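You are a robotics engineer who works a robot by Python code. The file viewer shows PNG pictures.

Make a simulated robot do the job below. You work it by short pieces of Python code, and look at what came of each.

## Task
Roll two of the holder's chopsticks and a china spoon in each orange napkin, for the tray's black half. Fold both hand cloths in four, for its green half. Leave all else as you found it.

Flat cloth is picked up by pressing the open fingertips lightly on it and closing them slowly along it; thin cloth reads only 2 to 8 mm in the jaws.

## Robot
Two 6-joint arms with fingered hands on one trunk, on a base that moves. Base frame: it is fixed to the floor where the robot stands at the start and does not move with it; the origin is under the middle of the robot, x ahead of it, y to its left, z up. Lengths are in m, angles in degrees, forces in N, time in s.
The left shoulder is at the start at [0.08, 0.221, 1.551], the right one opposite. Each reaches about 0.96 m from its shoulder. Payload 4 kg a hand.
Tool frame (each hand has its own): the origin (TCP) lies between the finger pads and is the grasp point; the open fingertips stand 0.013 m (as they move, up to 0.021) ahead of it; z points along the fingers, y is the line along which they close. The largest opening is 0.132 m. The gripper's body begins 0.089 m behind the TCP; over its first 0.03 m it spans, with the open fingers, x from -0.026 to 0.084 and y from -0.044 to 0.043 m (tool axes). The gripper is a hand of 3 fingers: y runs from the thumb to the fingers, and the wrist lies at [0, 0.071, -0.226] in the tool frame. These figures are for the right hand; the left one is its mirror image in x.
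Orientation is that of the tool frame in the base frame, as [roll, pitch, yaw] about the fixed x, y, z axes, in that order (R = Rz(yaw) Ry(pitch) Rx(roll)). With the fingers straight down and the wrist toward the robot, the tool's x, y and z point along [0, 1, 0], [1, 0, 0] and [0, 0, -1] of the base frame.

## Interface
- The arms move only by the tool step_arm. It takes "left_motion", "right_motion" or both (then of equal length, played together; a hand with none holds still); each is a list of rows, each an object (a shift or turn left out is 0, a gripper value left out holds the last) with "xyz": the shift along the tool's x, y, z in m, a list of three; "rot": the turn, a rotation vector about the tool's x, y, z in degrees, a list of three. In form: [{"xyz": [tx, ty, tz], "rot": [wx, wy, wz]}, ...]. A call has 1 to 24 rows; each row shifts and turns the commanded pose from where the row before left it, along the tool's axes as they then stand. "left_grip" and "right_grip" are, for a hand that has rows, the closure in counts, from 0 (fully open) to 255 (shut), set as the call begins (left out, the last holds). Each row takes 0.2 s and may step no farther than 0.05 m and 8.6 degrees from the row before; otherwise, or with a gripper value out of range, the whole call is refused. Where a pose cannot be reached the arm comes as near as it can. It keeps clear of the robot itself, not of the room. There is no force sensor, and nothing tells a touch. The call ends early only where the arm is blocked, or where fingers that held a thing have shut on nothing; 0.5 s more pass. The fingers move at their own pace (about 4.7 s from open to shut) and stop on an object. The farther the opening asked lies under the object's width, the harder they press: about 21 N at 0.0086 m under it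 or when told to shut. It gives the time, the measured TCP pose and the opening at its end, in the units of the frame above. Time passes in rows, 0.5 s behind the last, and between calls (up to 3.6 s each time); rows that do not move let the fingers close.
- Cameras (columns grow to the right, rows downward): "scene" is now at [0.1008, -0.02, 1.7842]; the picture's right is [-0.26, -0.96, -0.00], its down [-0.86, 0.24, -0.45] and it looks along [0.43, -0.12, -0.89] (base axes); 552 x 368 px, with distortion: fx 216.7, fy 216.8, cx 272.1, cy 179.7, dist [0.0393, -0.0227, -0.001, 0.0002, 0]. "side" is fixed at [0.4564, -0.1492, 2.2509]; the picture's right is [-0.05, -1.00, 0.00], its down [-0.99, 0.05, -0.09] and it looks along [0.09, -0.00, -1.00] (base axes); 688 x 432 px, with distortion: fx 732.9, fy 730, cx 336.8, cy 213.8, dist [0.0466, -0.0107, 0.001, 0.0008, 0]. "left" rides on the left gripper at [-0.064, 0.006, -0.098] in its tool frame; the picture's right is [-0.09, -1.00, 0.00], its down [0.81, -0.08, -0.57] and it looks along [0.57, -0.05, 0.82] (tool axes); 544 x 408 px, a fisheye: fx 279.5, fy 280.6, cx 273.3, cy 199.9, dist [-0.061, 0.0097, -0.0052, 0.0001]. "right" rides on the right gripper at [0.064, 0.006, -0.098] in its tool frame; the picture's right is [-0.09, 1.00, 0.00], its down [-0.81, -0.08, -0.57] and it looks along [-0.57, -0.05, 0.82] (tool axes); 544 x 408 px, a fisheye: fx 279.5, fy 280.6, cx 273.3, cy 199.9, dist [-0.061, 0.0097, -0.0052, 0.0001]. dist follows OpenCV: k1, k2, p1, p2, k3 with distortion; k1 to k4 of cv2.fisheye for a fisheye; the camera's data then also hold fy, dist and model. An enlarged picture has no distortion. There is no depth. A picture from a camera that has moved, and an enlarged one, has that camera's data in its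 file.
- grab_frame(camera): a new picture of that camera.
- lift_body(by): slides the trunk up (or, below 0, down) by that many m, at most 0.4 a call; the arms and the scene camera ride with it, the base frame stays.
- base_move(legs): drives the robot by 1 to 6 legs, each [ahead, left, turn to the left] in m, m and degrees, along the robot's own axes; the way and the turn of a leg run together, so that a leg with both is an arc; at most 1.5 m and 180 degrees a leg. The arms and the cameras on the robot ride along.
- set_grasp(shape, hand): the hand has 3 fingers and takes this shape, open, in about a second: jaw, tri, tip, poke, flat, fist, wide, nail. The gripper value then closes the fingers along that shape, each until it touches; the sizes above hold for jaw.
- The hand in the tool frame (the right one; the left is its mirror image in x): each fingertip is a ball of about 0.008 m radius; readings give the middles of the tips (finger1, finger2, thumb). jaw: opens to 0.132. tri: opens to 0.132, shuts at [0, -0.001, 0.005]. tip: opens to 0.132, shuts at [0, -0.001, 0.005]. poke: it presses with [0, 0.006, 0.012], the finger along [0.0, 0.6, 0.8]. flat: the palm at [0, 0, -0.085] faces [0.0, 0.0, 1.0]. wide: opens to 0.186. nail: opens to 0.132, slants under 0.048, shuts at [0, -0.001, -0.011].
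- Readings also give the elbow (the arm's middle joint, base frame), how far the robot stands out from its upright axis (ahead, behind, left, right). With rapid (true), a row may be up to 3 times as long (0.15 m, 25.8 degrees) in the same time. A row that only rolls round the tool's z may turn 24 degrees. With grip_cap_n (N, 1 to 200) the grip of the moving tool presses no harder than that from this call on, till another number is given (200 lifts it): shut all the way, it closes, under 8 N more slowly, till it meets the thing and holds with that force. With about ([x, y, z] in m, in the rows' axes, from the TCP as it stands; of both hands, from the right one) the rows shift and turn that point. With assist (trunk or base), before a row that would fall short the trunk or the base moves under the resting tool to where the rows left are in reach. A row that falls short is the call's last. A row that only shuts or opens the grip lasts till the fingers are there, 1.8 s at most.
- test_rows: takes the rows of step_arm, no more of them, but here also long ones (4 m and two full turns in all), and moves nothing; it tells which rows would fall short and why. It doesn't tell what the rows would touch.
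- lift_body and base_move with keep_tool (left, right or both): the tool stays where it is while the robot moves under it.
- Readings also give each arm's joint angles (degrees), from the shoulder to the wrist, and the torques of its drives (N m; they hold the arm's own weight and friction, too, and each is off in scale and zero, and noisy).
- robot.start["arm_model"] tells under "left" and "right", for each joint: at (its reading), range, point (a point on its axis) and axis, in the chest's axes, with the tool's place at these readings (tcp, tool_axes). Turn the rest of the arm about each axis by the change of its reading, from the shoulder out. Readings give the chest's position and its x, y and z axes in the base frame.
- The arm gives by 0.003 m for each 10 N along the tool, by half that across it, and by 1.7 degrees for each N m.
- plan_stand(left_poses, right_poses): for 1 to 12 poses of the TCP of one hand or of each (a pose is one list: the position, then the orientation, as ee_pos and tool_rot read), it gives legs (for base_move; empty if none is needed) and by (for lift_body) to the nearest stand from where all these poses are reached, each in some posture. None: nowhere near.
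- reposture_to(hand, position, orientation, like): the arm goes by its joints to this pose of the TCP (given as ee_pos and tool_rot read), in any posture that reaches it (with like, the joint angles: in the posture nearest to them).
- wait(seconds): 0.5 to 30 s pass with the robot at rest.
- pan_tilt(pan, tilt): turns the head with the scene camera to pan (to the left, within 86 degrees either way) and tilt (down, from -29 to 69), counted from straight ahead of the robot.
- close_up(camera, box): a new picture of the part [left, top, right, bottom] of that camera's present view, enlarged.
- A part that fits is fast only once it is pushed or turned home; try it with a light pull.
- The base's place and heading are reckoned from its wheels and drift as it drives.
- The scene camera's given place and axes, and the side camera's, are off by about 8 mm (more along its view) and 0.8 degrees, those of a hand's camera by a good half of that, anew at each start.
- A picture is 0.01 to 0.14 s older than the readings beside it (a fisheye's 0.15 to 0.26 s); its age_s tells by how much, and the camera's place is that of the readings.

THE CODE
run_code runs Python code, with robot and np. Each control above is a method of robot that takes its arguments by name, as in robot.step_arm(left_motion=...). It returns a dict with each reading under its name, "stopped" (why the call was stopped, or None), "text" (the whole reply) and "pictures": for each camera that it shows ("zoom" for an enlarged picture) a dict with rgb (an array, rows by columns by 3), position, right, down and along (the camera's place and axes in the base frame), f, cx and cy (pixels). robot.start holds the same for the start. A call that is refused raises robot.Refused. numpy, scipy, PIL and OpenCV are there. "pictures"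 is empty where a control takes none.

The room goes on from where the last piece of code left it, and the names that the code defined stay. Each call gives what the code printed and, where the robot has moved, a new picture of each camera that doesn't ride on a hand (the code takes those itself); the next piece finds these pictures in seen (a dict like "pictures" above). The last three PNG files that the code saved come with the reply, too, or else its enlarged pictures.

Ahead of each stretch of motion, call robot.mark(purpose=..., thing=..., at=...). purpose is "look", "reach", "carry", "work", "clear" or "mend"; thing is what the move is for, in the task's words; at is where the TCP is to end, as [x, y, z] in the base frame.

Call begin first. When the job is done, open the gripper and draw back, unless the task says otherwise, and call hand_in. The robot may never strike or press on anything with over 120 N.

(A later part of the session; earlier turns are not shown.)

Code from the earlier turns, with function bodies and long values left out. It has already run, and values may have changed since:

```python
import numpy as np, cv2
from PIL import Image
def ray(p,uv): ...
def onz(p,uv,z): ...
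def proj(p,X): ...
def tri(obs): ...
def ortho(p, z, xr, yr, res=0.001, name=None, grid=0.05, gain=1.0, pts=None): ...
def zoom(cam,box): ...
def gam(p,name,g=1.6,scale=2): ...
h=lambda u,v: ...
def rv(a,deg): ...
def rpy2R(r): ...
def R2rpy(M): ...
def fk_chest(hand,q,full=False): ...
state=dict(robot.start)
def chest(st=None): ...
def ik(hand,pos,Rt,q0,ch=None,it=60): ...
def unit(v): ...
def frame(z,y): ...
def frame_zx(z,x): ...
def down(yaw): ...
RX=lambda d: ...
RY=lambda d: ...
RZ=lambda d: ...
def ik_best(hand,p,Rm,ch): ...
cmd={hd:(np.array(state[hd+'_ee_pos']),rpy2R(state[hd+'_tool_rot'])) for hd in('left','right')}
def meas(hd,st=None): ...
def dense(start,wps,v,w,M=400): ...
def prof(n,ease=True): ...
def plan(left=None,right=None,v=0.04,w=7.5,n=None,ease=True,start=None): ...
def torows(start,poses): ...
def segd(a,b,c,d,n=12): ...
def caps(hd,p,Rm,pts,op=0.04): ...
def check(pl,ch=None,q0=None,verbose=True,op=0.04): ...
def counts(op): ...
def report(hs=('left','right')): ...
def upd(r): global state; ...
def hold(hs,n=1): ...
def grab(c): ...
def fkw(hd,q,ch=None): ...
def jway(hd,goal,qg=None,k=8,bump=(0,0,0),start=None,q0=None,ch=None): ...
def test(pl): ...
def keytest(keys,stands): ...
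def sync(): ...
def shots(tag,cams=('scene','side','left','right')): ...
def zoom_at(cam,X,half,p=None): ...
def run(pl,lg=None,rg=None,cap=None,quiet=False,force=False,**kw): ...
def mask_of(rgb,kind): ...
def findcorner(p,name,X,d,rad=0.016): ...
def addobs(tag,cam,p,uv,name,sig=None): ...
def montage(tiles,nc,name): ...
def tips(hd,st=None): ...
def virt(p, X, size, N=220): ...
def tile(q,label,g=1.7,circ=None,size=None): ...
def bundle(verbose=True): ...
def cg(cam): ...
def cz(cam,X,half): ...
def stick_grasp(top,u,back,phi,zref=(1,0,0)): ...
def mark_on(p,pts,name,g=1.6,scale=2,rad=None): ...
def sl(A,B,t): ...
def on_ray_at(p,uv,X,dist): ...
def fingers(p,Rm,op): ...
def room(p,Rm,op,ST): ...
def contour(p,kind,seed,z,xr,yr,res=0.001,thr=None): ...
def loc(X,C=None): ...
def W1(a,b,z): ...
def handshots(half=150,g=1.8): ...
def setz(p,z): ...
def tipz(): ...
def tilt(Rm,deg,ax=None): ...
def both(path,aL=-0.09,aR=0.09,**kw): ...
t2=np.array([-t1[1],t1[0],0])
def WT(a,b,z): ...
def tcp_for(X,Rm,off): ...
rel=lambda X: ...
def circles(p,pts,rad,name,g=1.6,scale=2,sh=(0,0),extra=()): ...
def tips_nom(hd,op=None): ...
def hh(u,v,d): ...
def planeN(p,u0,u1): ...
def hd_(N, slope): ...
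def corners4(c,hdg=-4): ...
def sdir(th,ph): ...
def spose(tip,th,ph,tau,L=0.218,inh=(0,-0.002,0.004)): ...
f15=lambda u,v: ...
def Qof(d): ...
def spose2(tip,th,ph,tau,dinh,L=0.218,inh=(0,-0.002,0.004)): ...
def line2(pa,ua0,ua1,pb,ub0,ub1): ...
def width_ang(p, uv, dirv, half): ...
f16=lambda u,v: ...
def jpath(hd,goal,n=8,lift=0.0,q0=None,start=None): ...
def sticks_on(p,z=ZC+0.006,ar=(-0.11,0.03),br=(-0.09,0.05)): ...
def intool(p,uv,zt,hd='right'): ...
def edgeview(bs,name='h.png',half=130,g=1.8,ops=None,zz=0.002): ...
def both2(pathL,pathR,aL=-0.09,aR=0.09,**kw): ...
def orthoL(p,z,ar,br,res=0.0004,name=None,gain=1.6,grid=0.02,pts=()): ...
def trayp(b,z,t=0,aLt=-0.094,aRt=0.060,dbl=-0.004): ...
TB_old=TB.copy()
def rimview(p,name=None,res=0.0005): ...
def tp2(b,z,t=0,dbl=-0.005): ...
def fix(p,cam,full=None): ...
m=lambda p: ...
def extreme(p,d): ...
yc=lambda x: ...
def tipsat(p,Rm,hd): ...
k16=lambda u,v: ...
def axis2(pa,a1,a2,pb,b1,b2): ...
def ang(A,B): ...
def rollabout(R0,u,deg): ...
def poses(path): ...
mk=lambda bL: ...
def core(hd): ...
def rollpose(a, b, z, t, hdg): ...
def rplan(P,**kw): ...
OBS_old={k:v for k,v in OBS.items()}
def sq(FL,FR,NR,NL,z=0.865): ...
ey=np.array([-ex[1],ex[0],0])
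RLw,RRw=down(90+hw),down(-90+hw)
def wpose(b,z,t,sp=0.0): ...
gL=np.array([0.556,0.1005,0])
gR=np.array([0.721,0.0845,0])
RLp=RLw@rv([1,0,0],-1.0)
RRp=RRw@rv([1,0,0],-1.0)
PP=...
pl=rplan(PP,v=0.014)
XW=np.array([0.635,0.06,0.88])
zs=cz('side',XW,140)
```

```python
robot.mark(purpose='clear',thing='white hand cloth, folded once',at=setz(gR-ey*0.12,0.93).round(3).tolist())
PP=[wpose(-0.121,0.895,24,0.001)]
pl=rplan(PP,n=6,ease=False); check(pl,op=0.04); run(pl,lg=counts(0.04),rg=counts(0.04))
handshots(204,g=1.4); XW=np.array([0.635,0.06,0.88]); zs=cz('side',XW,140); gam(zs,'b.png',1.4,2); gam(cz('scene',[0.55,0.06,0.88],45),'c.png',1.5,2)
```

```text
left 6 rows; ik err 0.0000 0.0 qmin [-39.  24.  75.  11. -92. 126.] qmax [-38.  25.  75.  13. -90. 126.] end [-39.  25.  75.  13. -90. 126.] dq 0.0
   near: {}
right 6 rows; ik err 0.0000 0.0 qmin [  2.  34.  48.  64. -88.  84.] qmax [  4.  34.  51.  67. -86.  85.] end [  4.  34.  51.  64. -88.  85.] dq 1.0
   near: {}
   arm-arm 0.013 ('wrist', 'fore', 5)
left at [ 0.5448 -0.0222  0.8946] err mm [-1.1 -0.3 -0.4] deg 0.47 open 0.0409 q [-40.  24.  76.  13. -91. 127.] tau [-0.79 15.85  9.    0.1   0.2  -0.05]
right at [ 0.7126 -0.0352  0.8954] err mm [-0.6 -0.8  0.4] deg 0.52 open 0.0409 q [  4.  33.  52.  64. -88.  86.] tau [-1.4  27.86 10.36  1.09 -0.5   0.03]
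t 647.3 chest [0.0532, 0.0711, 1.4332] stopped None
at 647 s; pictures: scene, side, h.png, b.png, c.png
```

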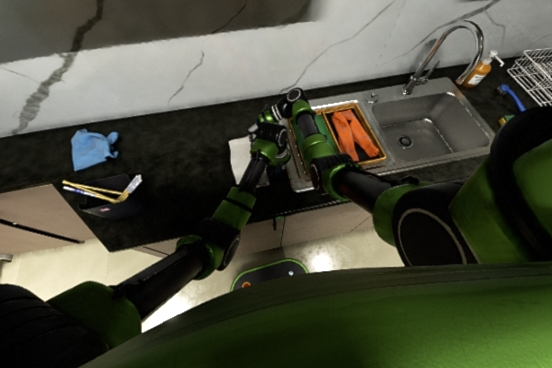

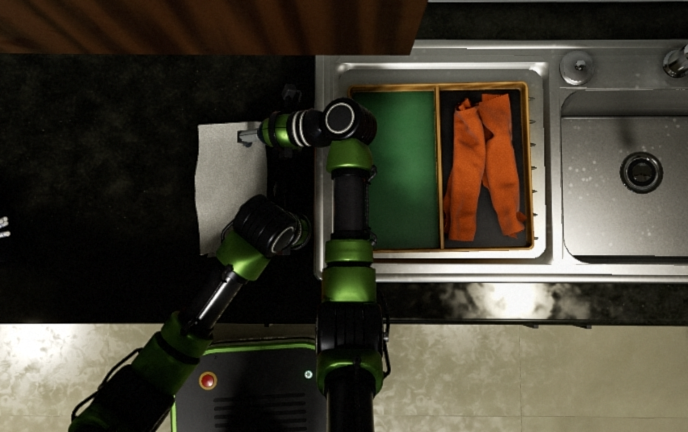

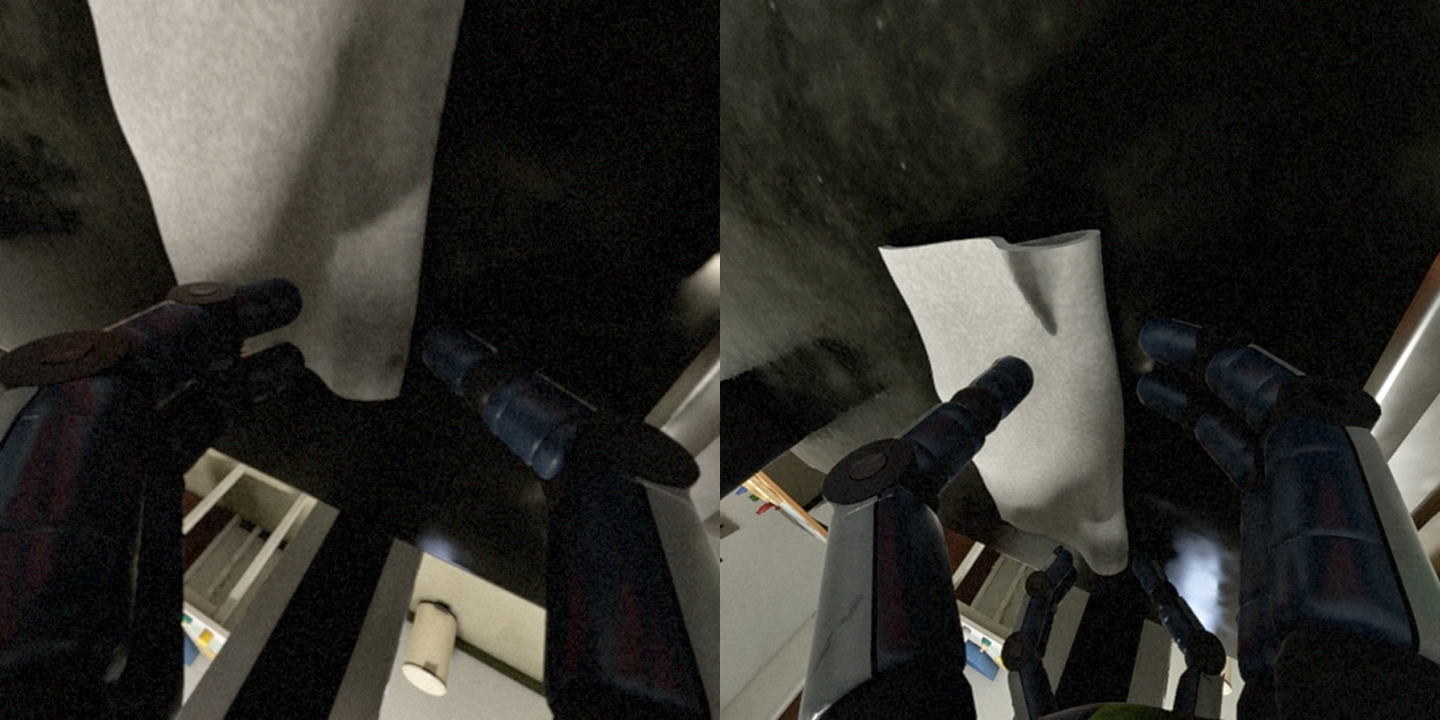

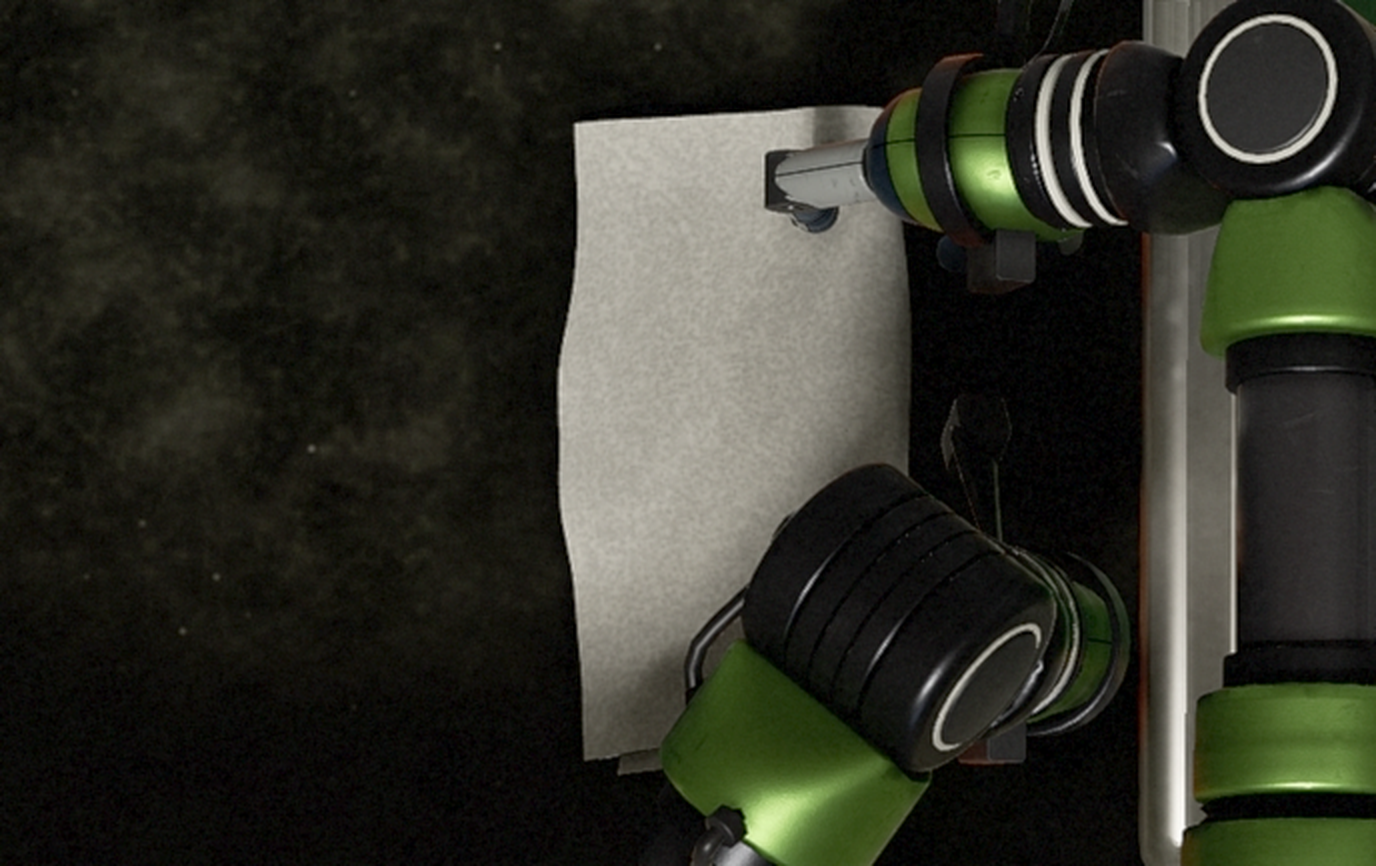

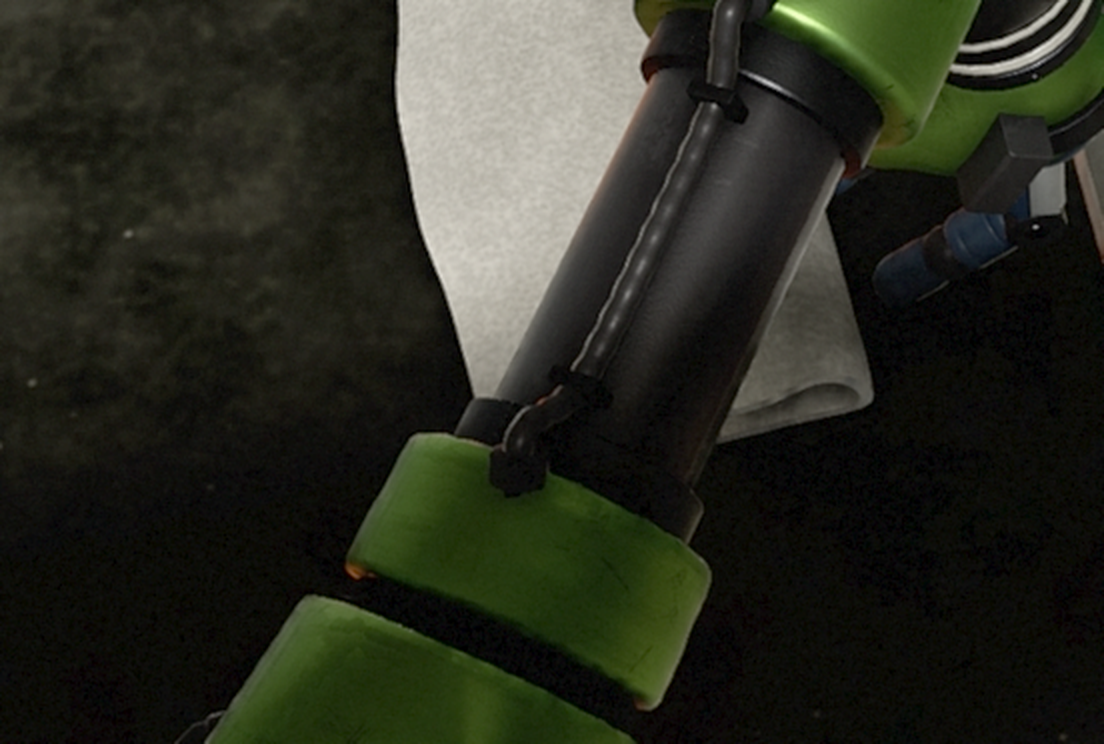

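```python
zc=cz('scene',[0.635,0.04,0.87],70); pr=cg('right')
Image.fromarray(np.hstack([ortho(p,0.868,(0.46,0.82),(-0.08,0.16),res=0.0005,gain=1.5,grid=0.02) for p in(zc,zs,pr)])).save('a.png')
R0w=down(-4.0)
g2=np.array([0.638,0.03,0])
pL,QL=cmd['left']; pR,QR=cmd['right']
wl=[(pL+[0,-0.003,0.025],QL),([0.54,0.06,0.955],down(100)),([0.56,0.24,0.98],down(130))]
wr=[(pR+[0,-0.003,0.025],QR),([0.70,-0.045,0.93],down(-70)),([0.66,-0.005,0.925],down(-25)),(setz(g2,0.905),R0w),(setz(g2,0.892),R0w)]
pl=plan(left=wl,right=wr); check(pl,op=0.055)
def gpose(a,b,z,t,hd=-2): return (WT(a,b,z-0.867),rv(t2,-t)@down(hd))
bG=0.166
PG=[(setz(g2,0.90),R0w),(setz(g2+[0.02,-0.02,0],0.97),rv(t2,-8)@R0w),gpose(0.10,bG+0.1,1.0,15),gpose(0.125,bG,0.995,15),gpose(0.10,bG,0.965,20),gpose(0.05,bG,0.92,30),gpose(0.02,bG,0.90,35)]
check(plan(right=PG,start={'right':pl['right'][-1]}),op=0.01)
```

```text
left 17 rows; ik err 0.0000 0.0 qmin [-39.   5.  76.  13. -94. 127.] qmax [  1.  25. 116.  33. -91. 139.] end [  1.   5. 116.  30. -92. 139.] dq 5.0
   near: {}
right 17 rows; ik err 0.0562 13.9 qmin [ -17.   33.   49.   16. -115.   26.] qmax [  4.  39.  60.  64. -89.  89.] end [ -17.   39.   49.   16. -115.   26.] dq 6.0
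   near: {}
   arm-arm 0.012 ('wrist', 'fore', 1)
right 16 rows; ik err 0.0922 22.6 qmin [ -17.   18.   39.   -4. -115.  -14.] qmax [  15.   55.   85.   17. -107.   28.] end [  15.   18.   85.   -1. -107.  -14.] dq 14.0
   near: {}
at 647 s; pictures: a.png
```

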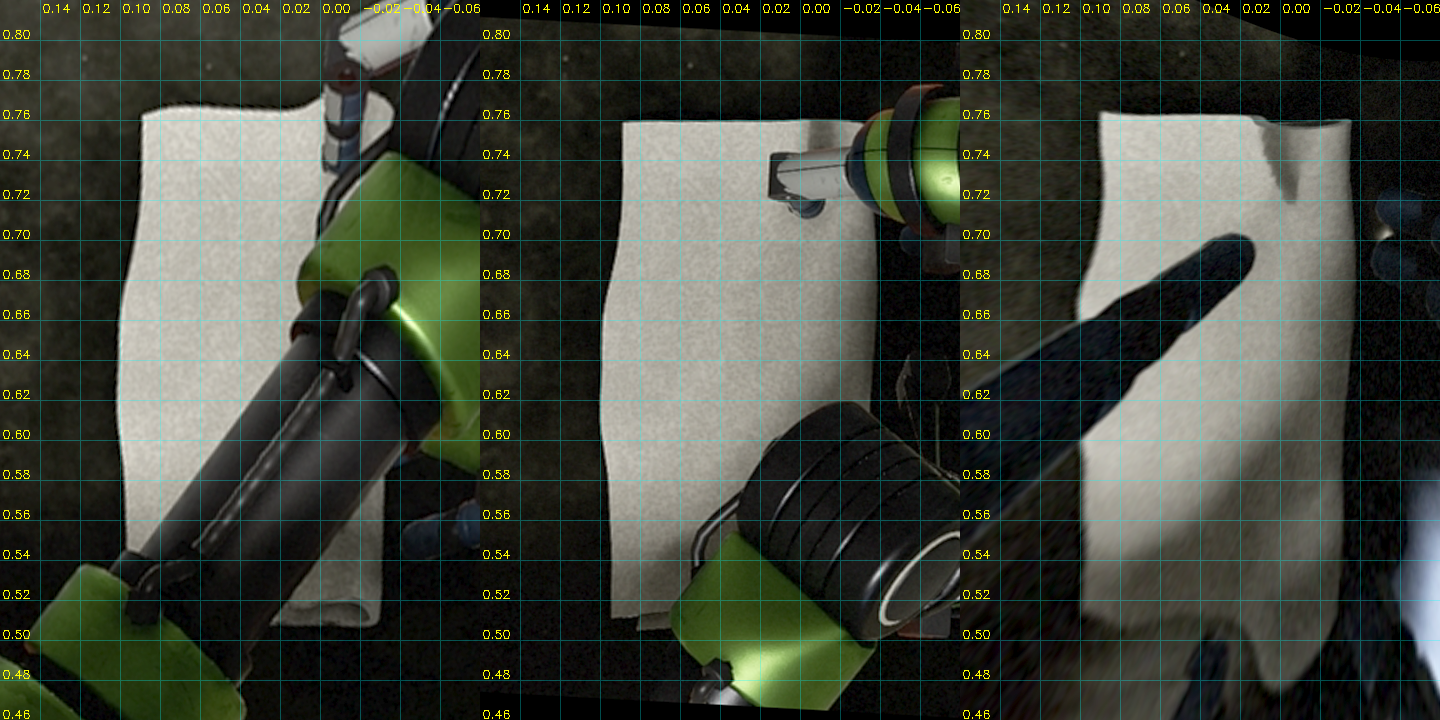

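```python
cp,cR=chest(); dB=np.array([0.014,0.275,0]); ch2=(cp+dB,cR)
hw2=-1.5; R2=down(-180+hw2)
g2=np.array([0.642,0.032,0])
pL,QL=cmd['left']; pR,QR=cmd['right']
wl=[(pL+[0,-0.003,0.025],QL),([0.54,0.06,0.975],down(102)),([0.55,0.25,1.10],down(140))]
wr=[(pR+[0,-0.003,0.025],QR),([0.70,-0.10,0.95],down(-112)),(setz(g2-dB,0.945),R2)]
pl=plan(left=wl,right=wr); qq=check(pl,op=0.055)
def gpose(a,b,z,t,hd=-182): return (WT(a,b,z-0.867),rv(t2,-t)@down(hd))
PG=[(setz(g2,0.878),R2),(setz(g2+[0.0,-0.0,0],0.93),R2),(setz(g2+[0.02,-0.04,0],0.99),rv(t2,-5)@R2),gpose(0.10,bG+0.1,1.01,12),gpose(0.125,bG,1.0,15),gpose(0.10,bG,0.965,20),gpose(0.05,bG,0.92,30),gpose(0.02,bG,0.90,35)]
plg=plan(right=PG,start={'right':(setz(g2,0.945),R2)}); plg['left']=[(pl['left'][-1][0]+dB,pl['left'][-1][1])]*len(plg['right'])
check(plg,ch=ch2,q0=qq,op=0.01)
for s in np.linspace(0,1,5): check({'left':[(pl['left'][-1][0]+dB*s,pl['left'][-1][1])]},ch=(cp+dB*s,cR),q0=qq,op=0.05)
```

```text
left 16 rows; ik err 0.0000 0.0 qmin [ -39.    9.   76.   13. -108.  127.] qmax [  1.  25. 128.  32. -92. 155.] end [   1.   14.  128.   26. -108.  155.] dq 6.0
   near: {}
right 16 rows; ik err 0.0000 0.0 qmin [  2.  11.  55.   7. -90.  88.] qmax [ 12.  33. 102.  64. -73. 170.] end [ 12.  11. 102.   7. -73. 170.] dq 7.0
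   near: {}
   arm-arm 0.013 ('wrist', 'fore', 0)
right 19 rows; ik err 0.0000 0.0 qmin [ 12.  10.  45.   7. -74.  98.] qmax [ 49.  49. 104.  74. -47. 169.] end [ 49.  25.  61.  74. -48.  98.] dq 11.0
   near: {}
left 19 rows; ik err 0.0000 0.0 qmin [   1.   14.  128.   26. -108.  155.] qmax [   1.   14.  128.   26. -108.  155.] end [   1.   14.  128.   26. -108.  155.] dq 0.0
   near: {}
   arm-arm 0.322 ('upper', 'upper', 18)
left 1 rows; ik err 0.0000 0.0 qmin [   1.   14.  128.   26. -108.  155.] qmax [   1.   14.  128.   26. -108.  155.] end [   1.   14.  128.   26. -108.  155.] dq 0
   near: {}
left 1 rows; ik err 0.0000 0.0 qmin [   1.   14.  128.   26. -108.  155.] qmax [   1.   14.  128.   26. -108.  155.] end [   1.   14.  128.   26. -108.  155.] dq 0
   near: {}
left 1 rows; ik err 0.0000 0.0 qmin [   1.   14.  128.   26. -108.  155.] qmax [   1.   14.  128.   26. -108.  155.] end [   1.   14.  128.   26. -108.  155.] dq 0
   near: {}
left 1 rows; ik err 0.0000 0.0 qmin [   1.   14.  128.   26. -108.  155.] qmax [   1.   14.  128.   26. -108.  155.] end [   1.   14.  128.   26. -108.  155.] dq 0
   near: {}
left 1 rows; ik err 0.0000 0.0 qmin [   1.   14.  128.   26. -108.  155.] qmax [   1.   14.  128.   26. -108.  155.] end [   1.   14.  128.   26. -108.  155.] dq 0
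   near: {}
at 647 s; pictures: none, as the robot has not moved
```

```python
dB=np.array([0.0155,0.30,0])
robot.mark(purpose='reach',thing='white hand cloth, middle for the second fold',at=setz(g2,0.88).round(3).tolist())
wl=[(pL+[0,-0.003,0.025],QL),([0.55,0.06,0.975],down(102)),([0.61,0.25,1.095],down(142))]
wr=[(pR+[0,-0.003,0.025],QR),([0.70,-0.11,0.95],down(-112)),(setz(g2-dB,0.94),R2)]
pl=plan(left=wl,right=wr); qq=check(pl,op=0.055)
run(pl,lg=counts(0.04),rg=counts(0.055))
zs=cz('side',[0.635,0.04,0.87],100); zc=cz('scene',[0.635,0.04,0.87],55)
Image.fromarray(np.hstack([ortho(p,0.868,(0.46,0.82),(-0.08,0.16),res=0.0005,gain=1.5,grid=0.02) for p in(zc,zs)])).save('a.png')
gam(cz('scene',[0.56,0.04,0.87],28),'b.png',1.4,2)
```

```text
left 16 rows; ik err 0.0000 0.0 qmin [ -39.   11.   76.   13. -103.  127.] qmax [  1.  25. 118.  32. -92. 155.] end [   1.   20.  117.   24. -103.  155.] dq 6.0
   near: {}
right 16 rows; ik err 0.0000 0.0 qmin [  3.  12.  55.   9. -90.  88.] qmax [ 15.  33. 100.  64. -73. 167.] end [ 15.  12. 100.   9. -73. 167.] dq 7.0
   near: {}
   arm-arm 0.013 ('wrist', 'fore', 0)
left at [0.6102 0.2491 1.0952] err mm [ 0.2 -0.9  0.2] deg 0.22 open 0.0409 q [   0.   20.  118.   24. -103.  155.] tau [-1.38 13.31  8.39  0.13  0.51  0.15]
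right at [ 0.626  -0.2676  0.9405] err mm [-0.5  0.4  0.5] deg 0.22 open 0.0546 q [ 15.  11. 101.   9. -73. 167.] tau [-1.61 18.74 10.88  0.08  0.19 -0.02]
t 652.0 chest [0.0526, 0.072, 1.4332] stopped None
at 652 s; pictures: scene, side, a.png, b.png
```

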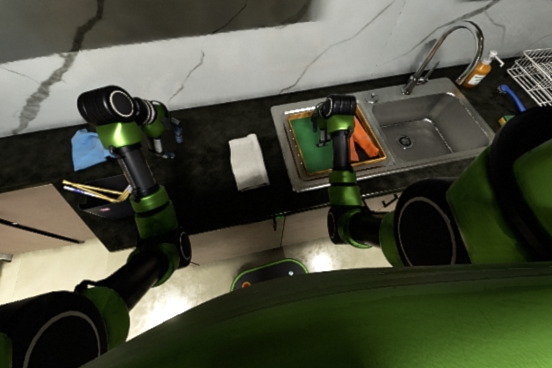

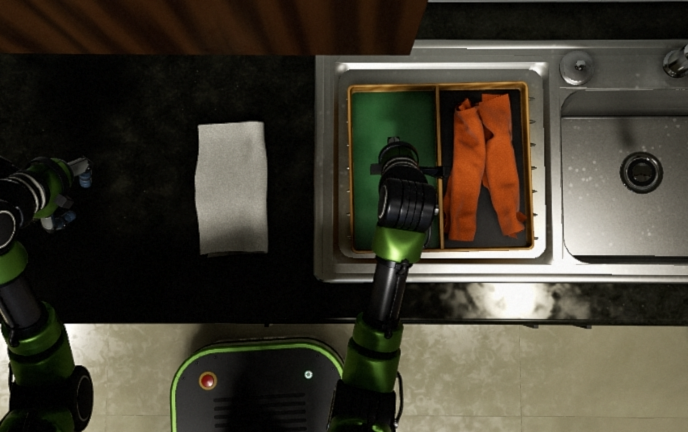

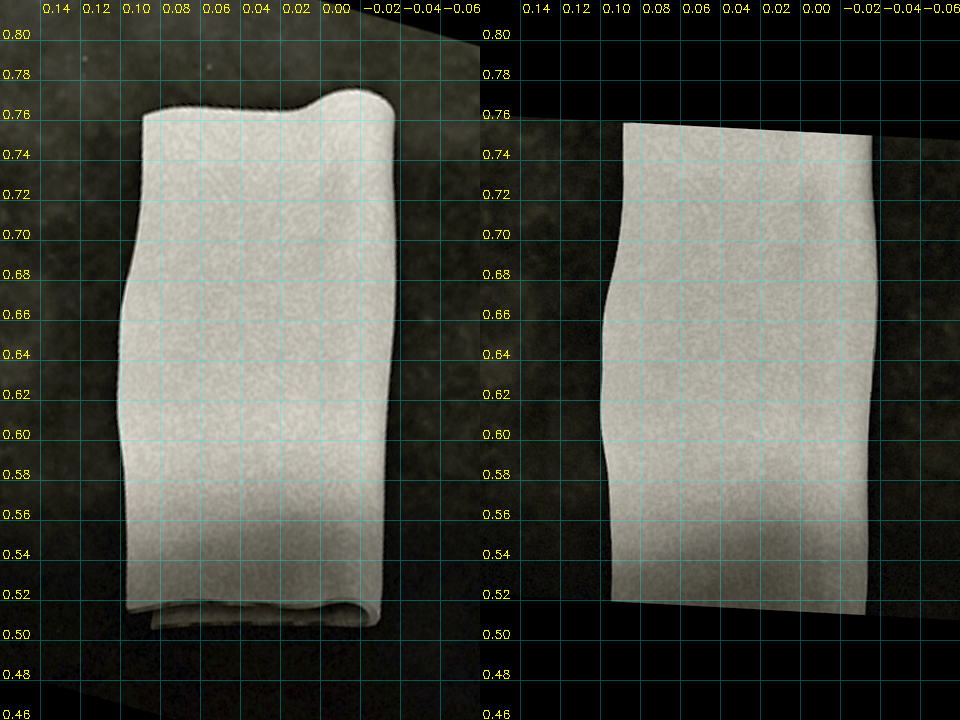

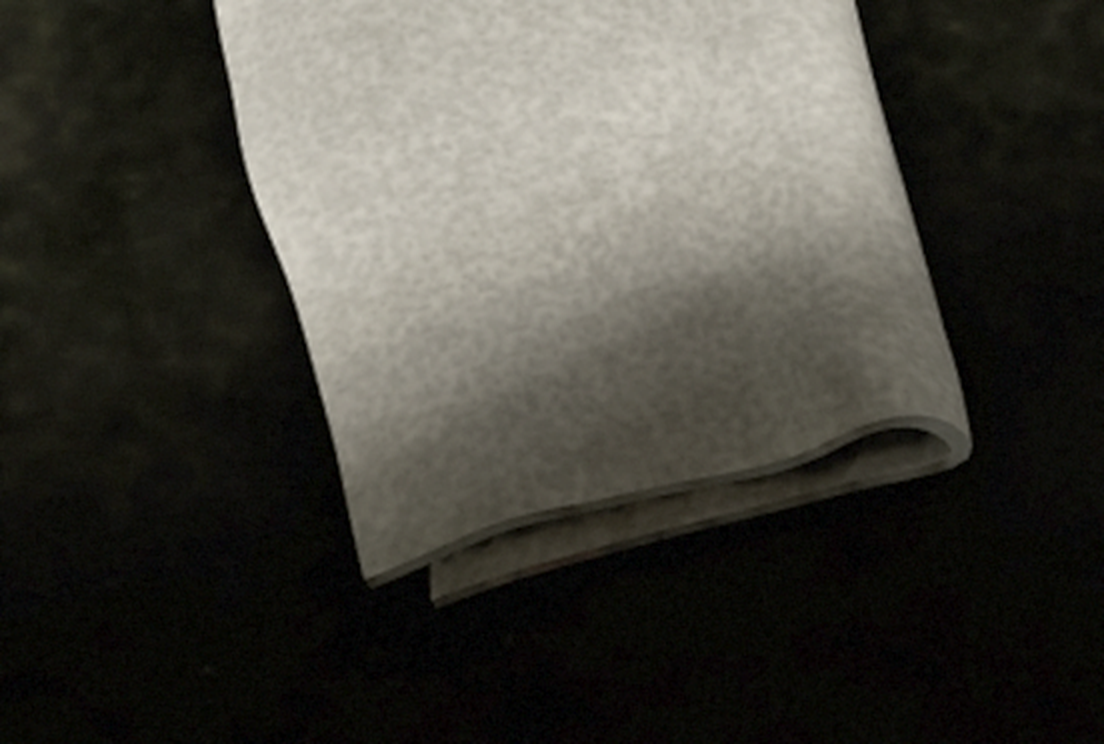

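```python
r=upd(robot.base_move(legs=[[0.0125,0.298,0]])); print(r['stopped'], state['robot x, y, heading']); sync(); report()
pc=cz('scene',WT(0,0.08,0),80); psd=cz('side',WT(0,0.08,0),140)
Image.fromarray(np.hstack([rimview(pc),rimview(psd)])).save('a.png')
zs=cz('side',[0.635,0.04,0.87],120); zc=cz('scene',[0.635,0.04,0.87],55); pr=cg('right')
Image.fromarray(np.hstack([ortho(p,0.868,(0.46,0.82),(-0.08,0.16),res=0.0005,gain=1.5,grid=0.02,pts=tips('right')) for p in(zc,zs,pr)])).save('b.png')
```

```text
None [0.0603, 0.3766, -0.3]
left at [0.6228 0.5539 1.0951] err mm [0. 0. 0.] deg 0.00 open 0.0409 q [   0.   20.  118.   24. -103.  155.] tau [-1.4  13.14  7.61  0.41  0.55  0.16]
right at [0.639  0.0374 0.9411] err mm [0. 0. 0.] deg 0.00 open 0.0546 q [ 15.  11. 101.   9. -73. 167.] tau [-1.27 18.68 11.62 -0.03  0.14 -0.03]
t 654.6 chest [0.0653, 0.3765, 1.4332] stopped None
at 655 s; pictures: scene, side, a.png, b.png
```

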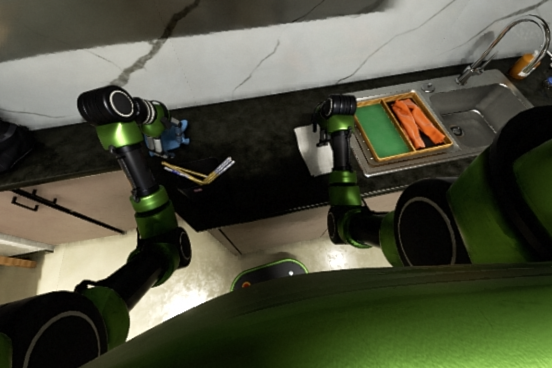

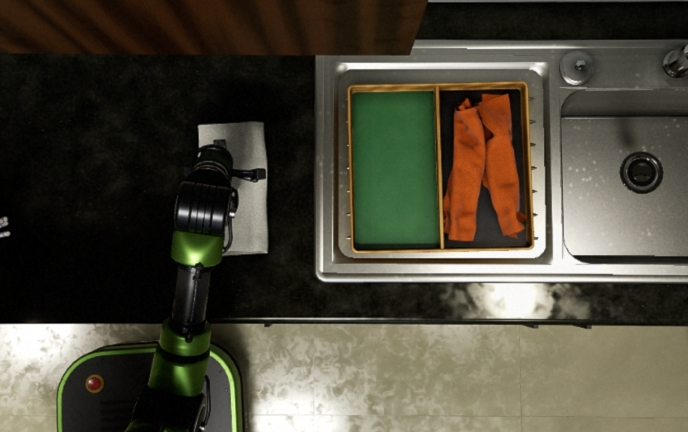

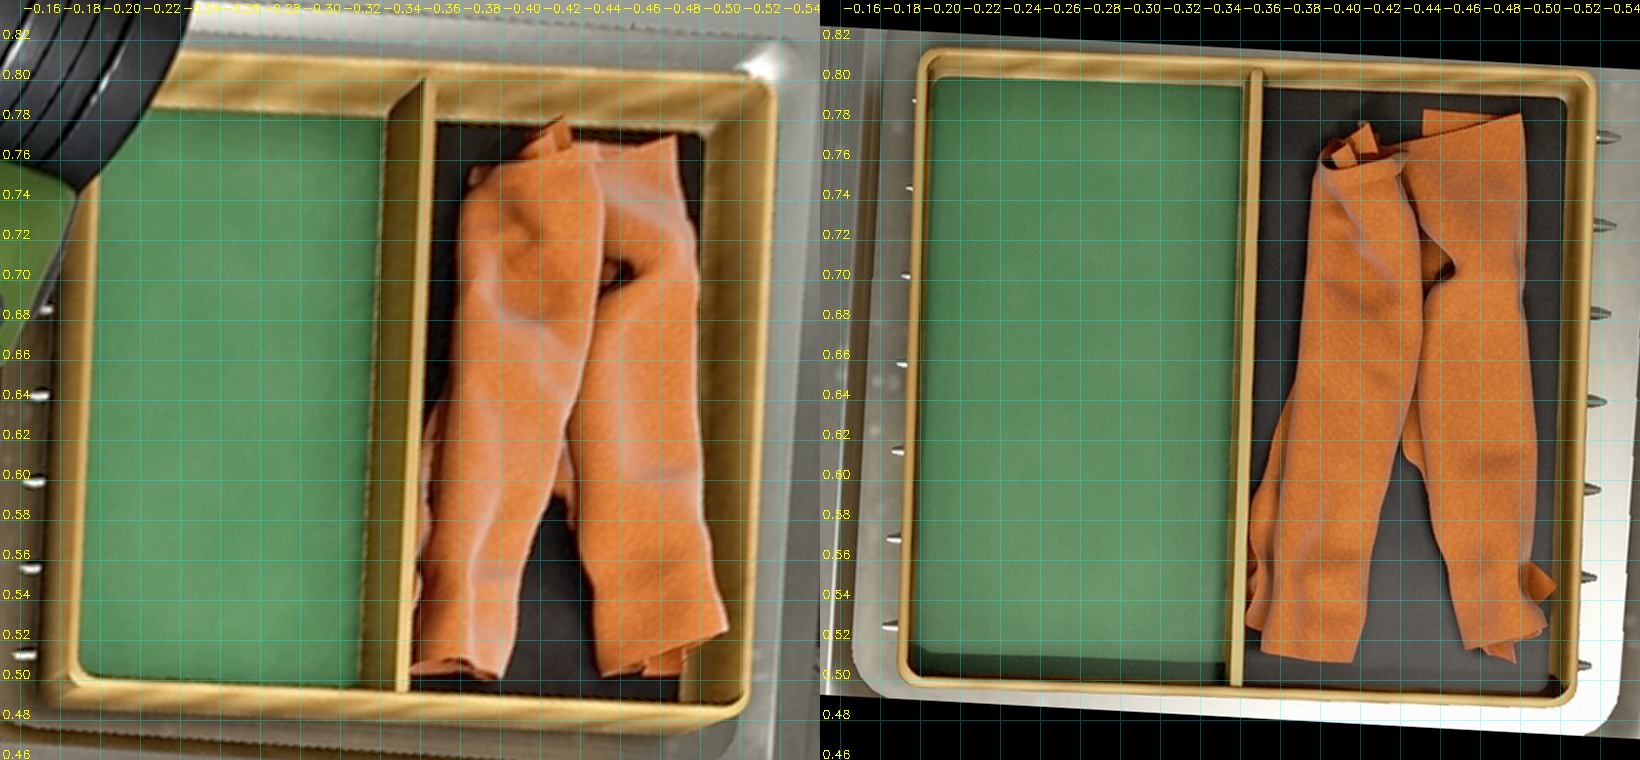

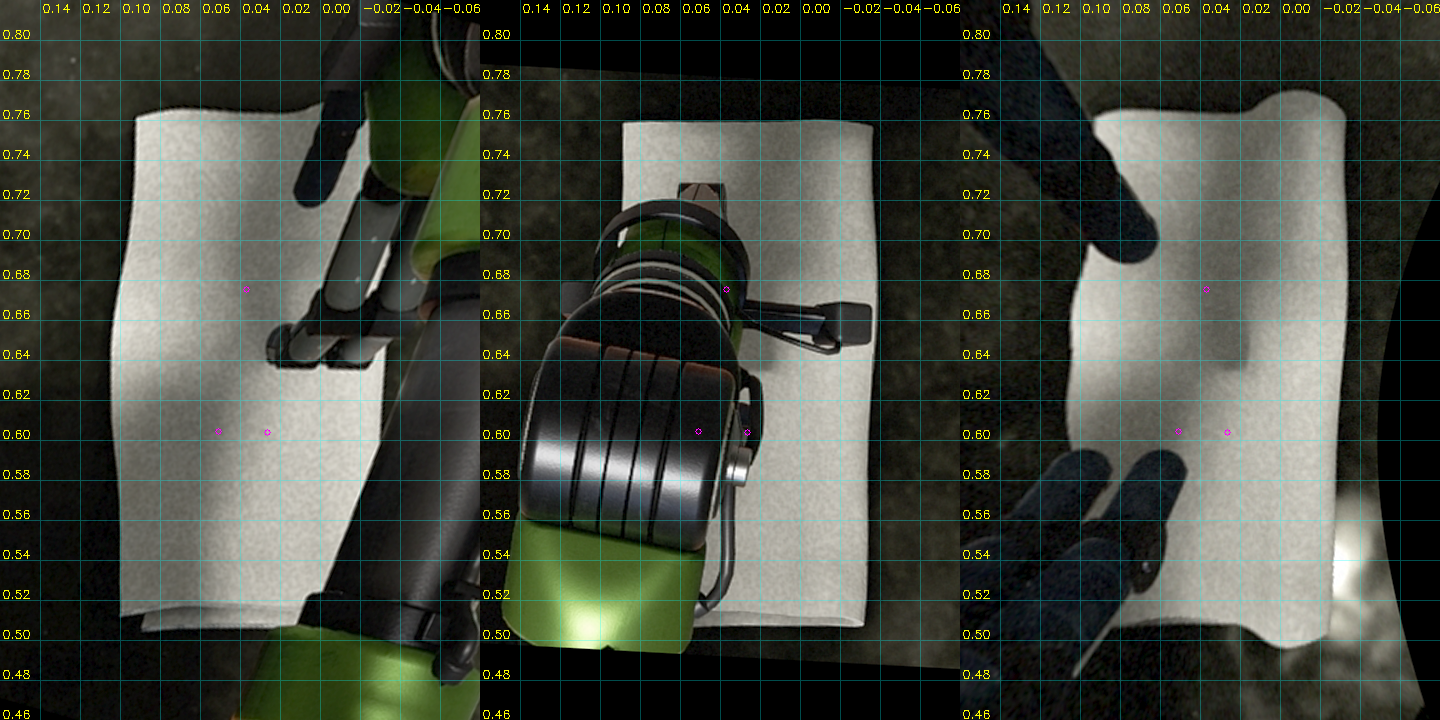

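```python
DRIFT=np.array([-0.001,-0.0065,0]); TB=TB_old+DRIFT
OBS={k:(a+DRIFT,b+DRIFT,r) for k,(a,b,r) in OBS_old.items()}
g2=np.array([0.642,0.031,0]); R2=down(-181.3); R2p=R2@rv([1,0,0],-1.0)
pl=plan(right=[(setz(g2,0.895),R2p),(setz(g2,0.878),R2p)],n=6); check(pl,op=0.055); run(pl); print(tipz(),state['right_fingertips'])
gam(cz('right',meas('right')[0],200),'a.png',1.4,2)
```

```text
right 6 rows; ik err 0.0000 0.0 qmin [ 15.  11.  90.   9. -72. 164.] qmax [ 15.  12.  99.  10. -64. 166.] end [ 15.  11.  90.  10. -64. 164.] dq 2.0
   near: {}
right at [0.6421 0.0293 0.8797] err mm [ 0.1 -1.7  1.7] deg 0.25 open 0.0546 q [ 16.  11.  91.  10. -64. 164.] tau [-1.570e+00  1.743e+01  8.870e+00  6.000e-02  1.000e-01 -1.000e-02]
t 656.2 chest [0.0644, 0.3753, 1.4333] stopped None
[[1.0829, 1.0829, 1.0844], [0.8674, 0.8665, 0.8675]] [[0.012, 0.0349, 0.0048], [-0.0122, 0.0361, 0.0057], [-0.0003, -0.0362, 0.0037]]
at 656 s; pictures: scene, side, a.png
```

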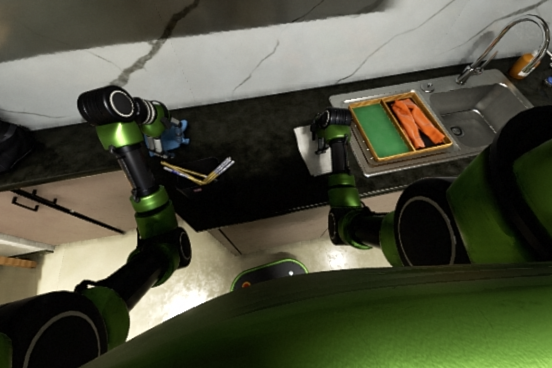

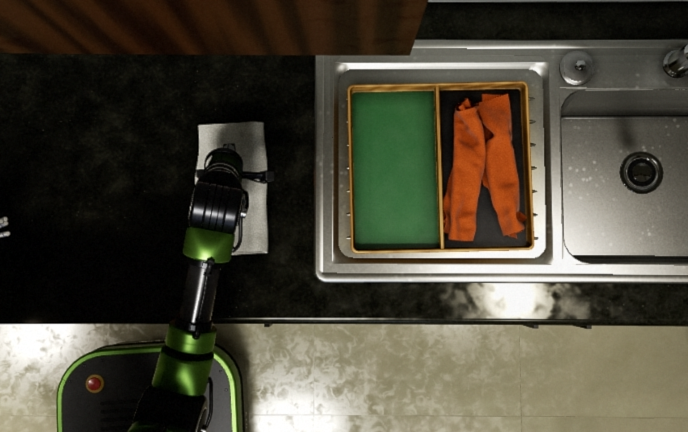

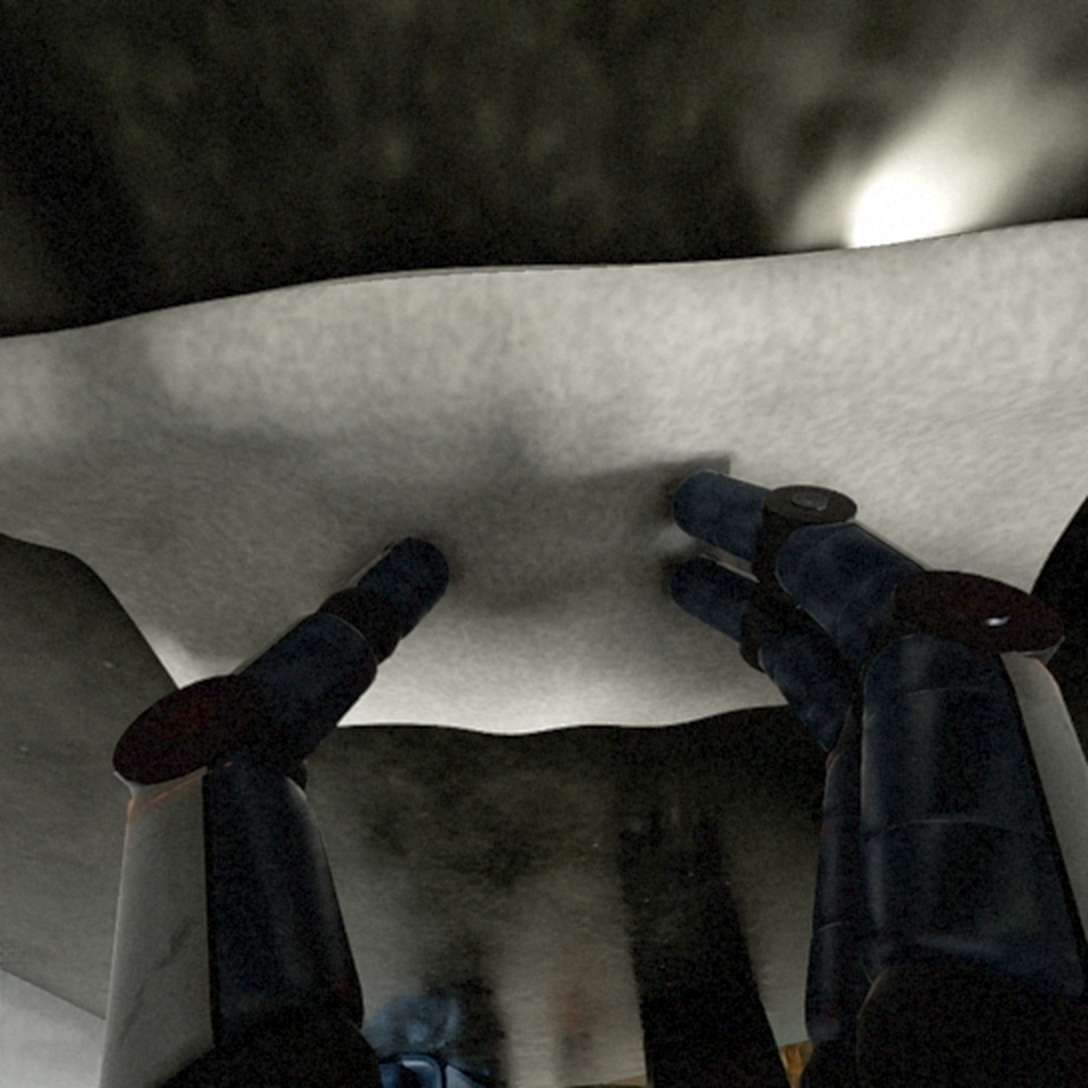

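```python
pl=plan(right=[(setz(g2,0.8772),R2p)],n=1); pl['right']+=[pl['right'][-1]]*10
run(pl,rg=255,cap=16); print(tipz(),state['right_fingertips'])
gam(cz('right',meas('right')[0],200),'a.png',1.4,2)
gam(cz('scene',[0.635,0.04,0.87],40),'b.png',1.4,2); gam(cz('side',[0.635,0.04,0.87],120),'c.png',1.4,2)
```

```text
right at [0.6428 0.0296 0.8794] err mm [ 0.8 -1.4  2.2] deg 0.37 open 0.0109 q [ 15.  11.  91.  10. -64. 164.] tau [-1.730e+00  1.542e+01  8.250e+00  2.000e-02 -1.400e-01  1.000e-02]
t 661.4 chest [0.0645, 0.3753, 1.4332] stopped None
[[1.0829, 1.0829, 1.0844], [0.8678, 0.8673, 0.8679]] [[0.0125, 0.0092, 0.0037], [-0.0115, 0.0103, 0.0042], [0.0008, -0.0143, 0.0033]]
at 661 s; pictures: scene, side, a.png, b.png, c.png
```

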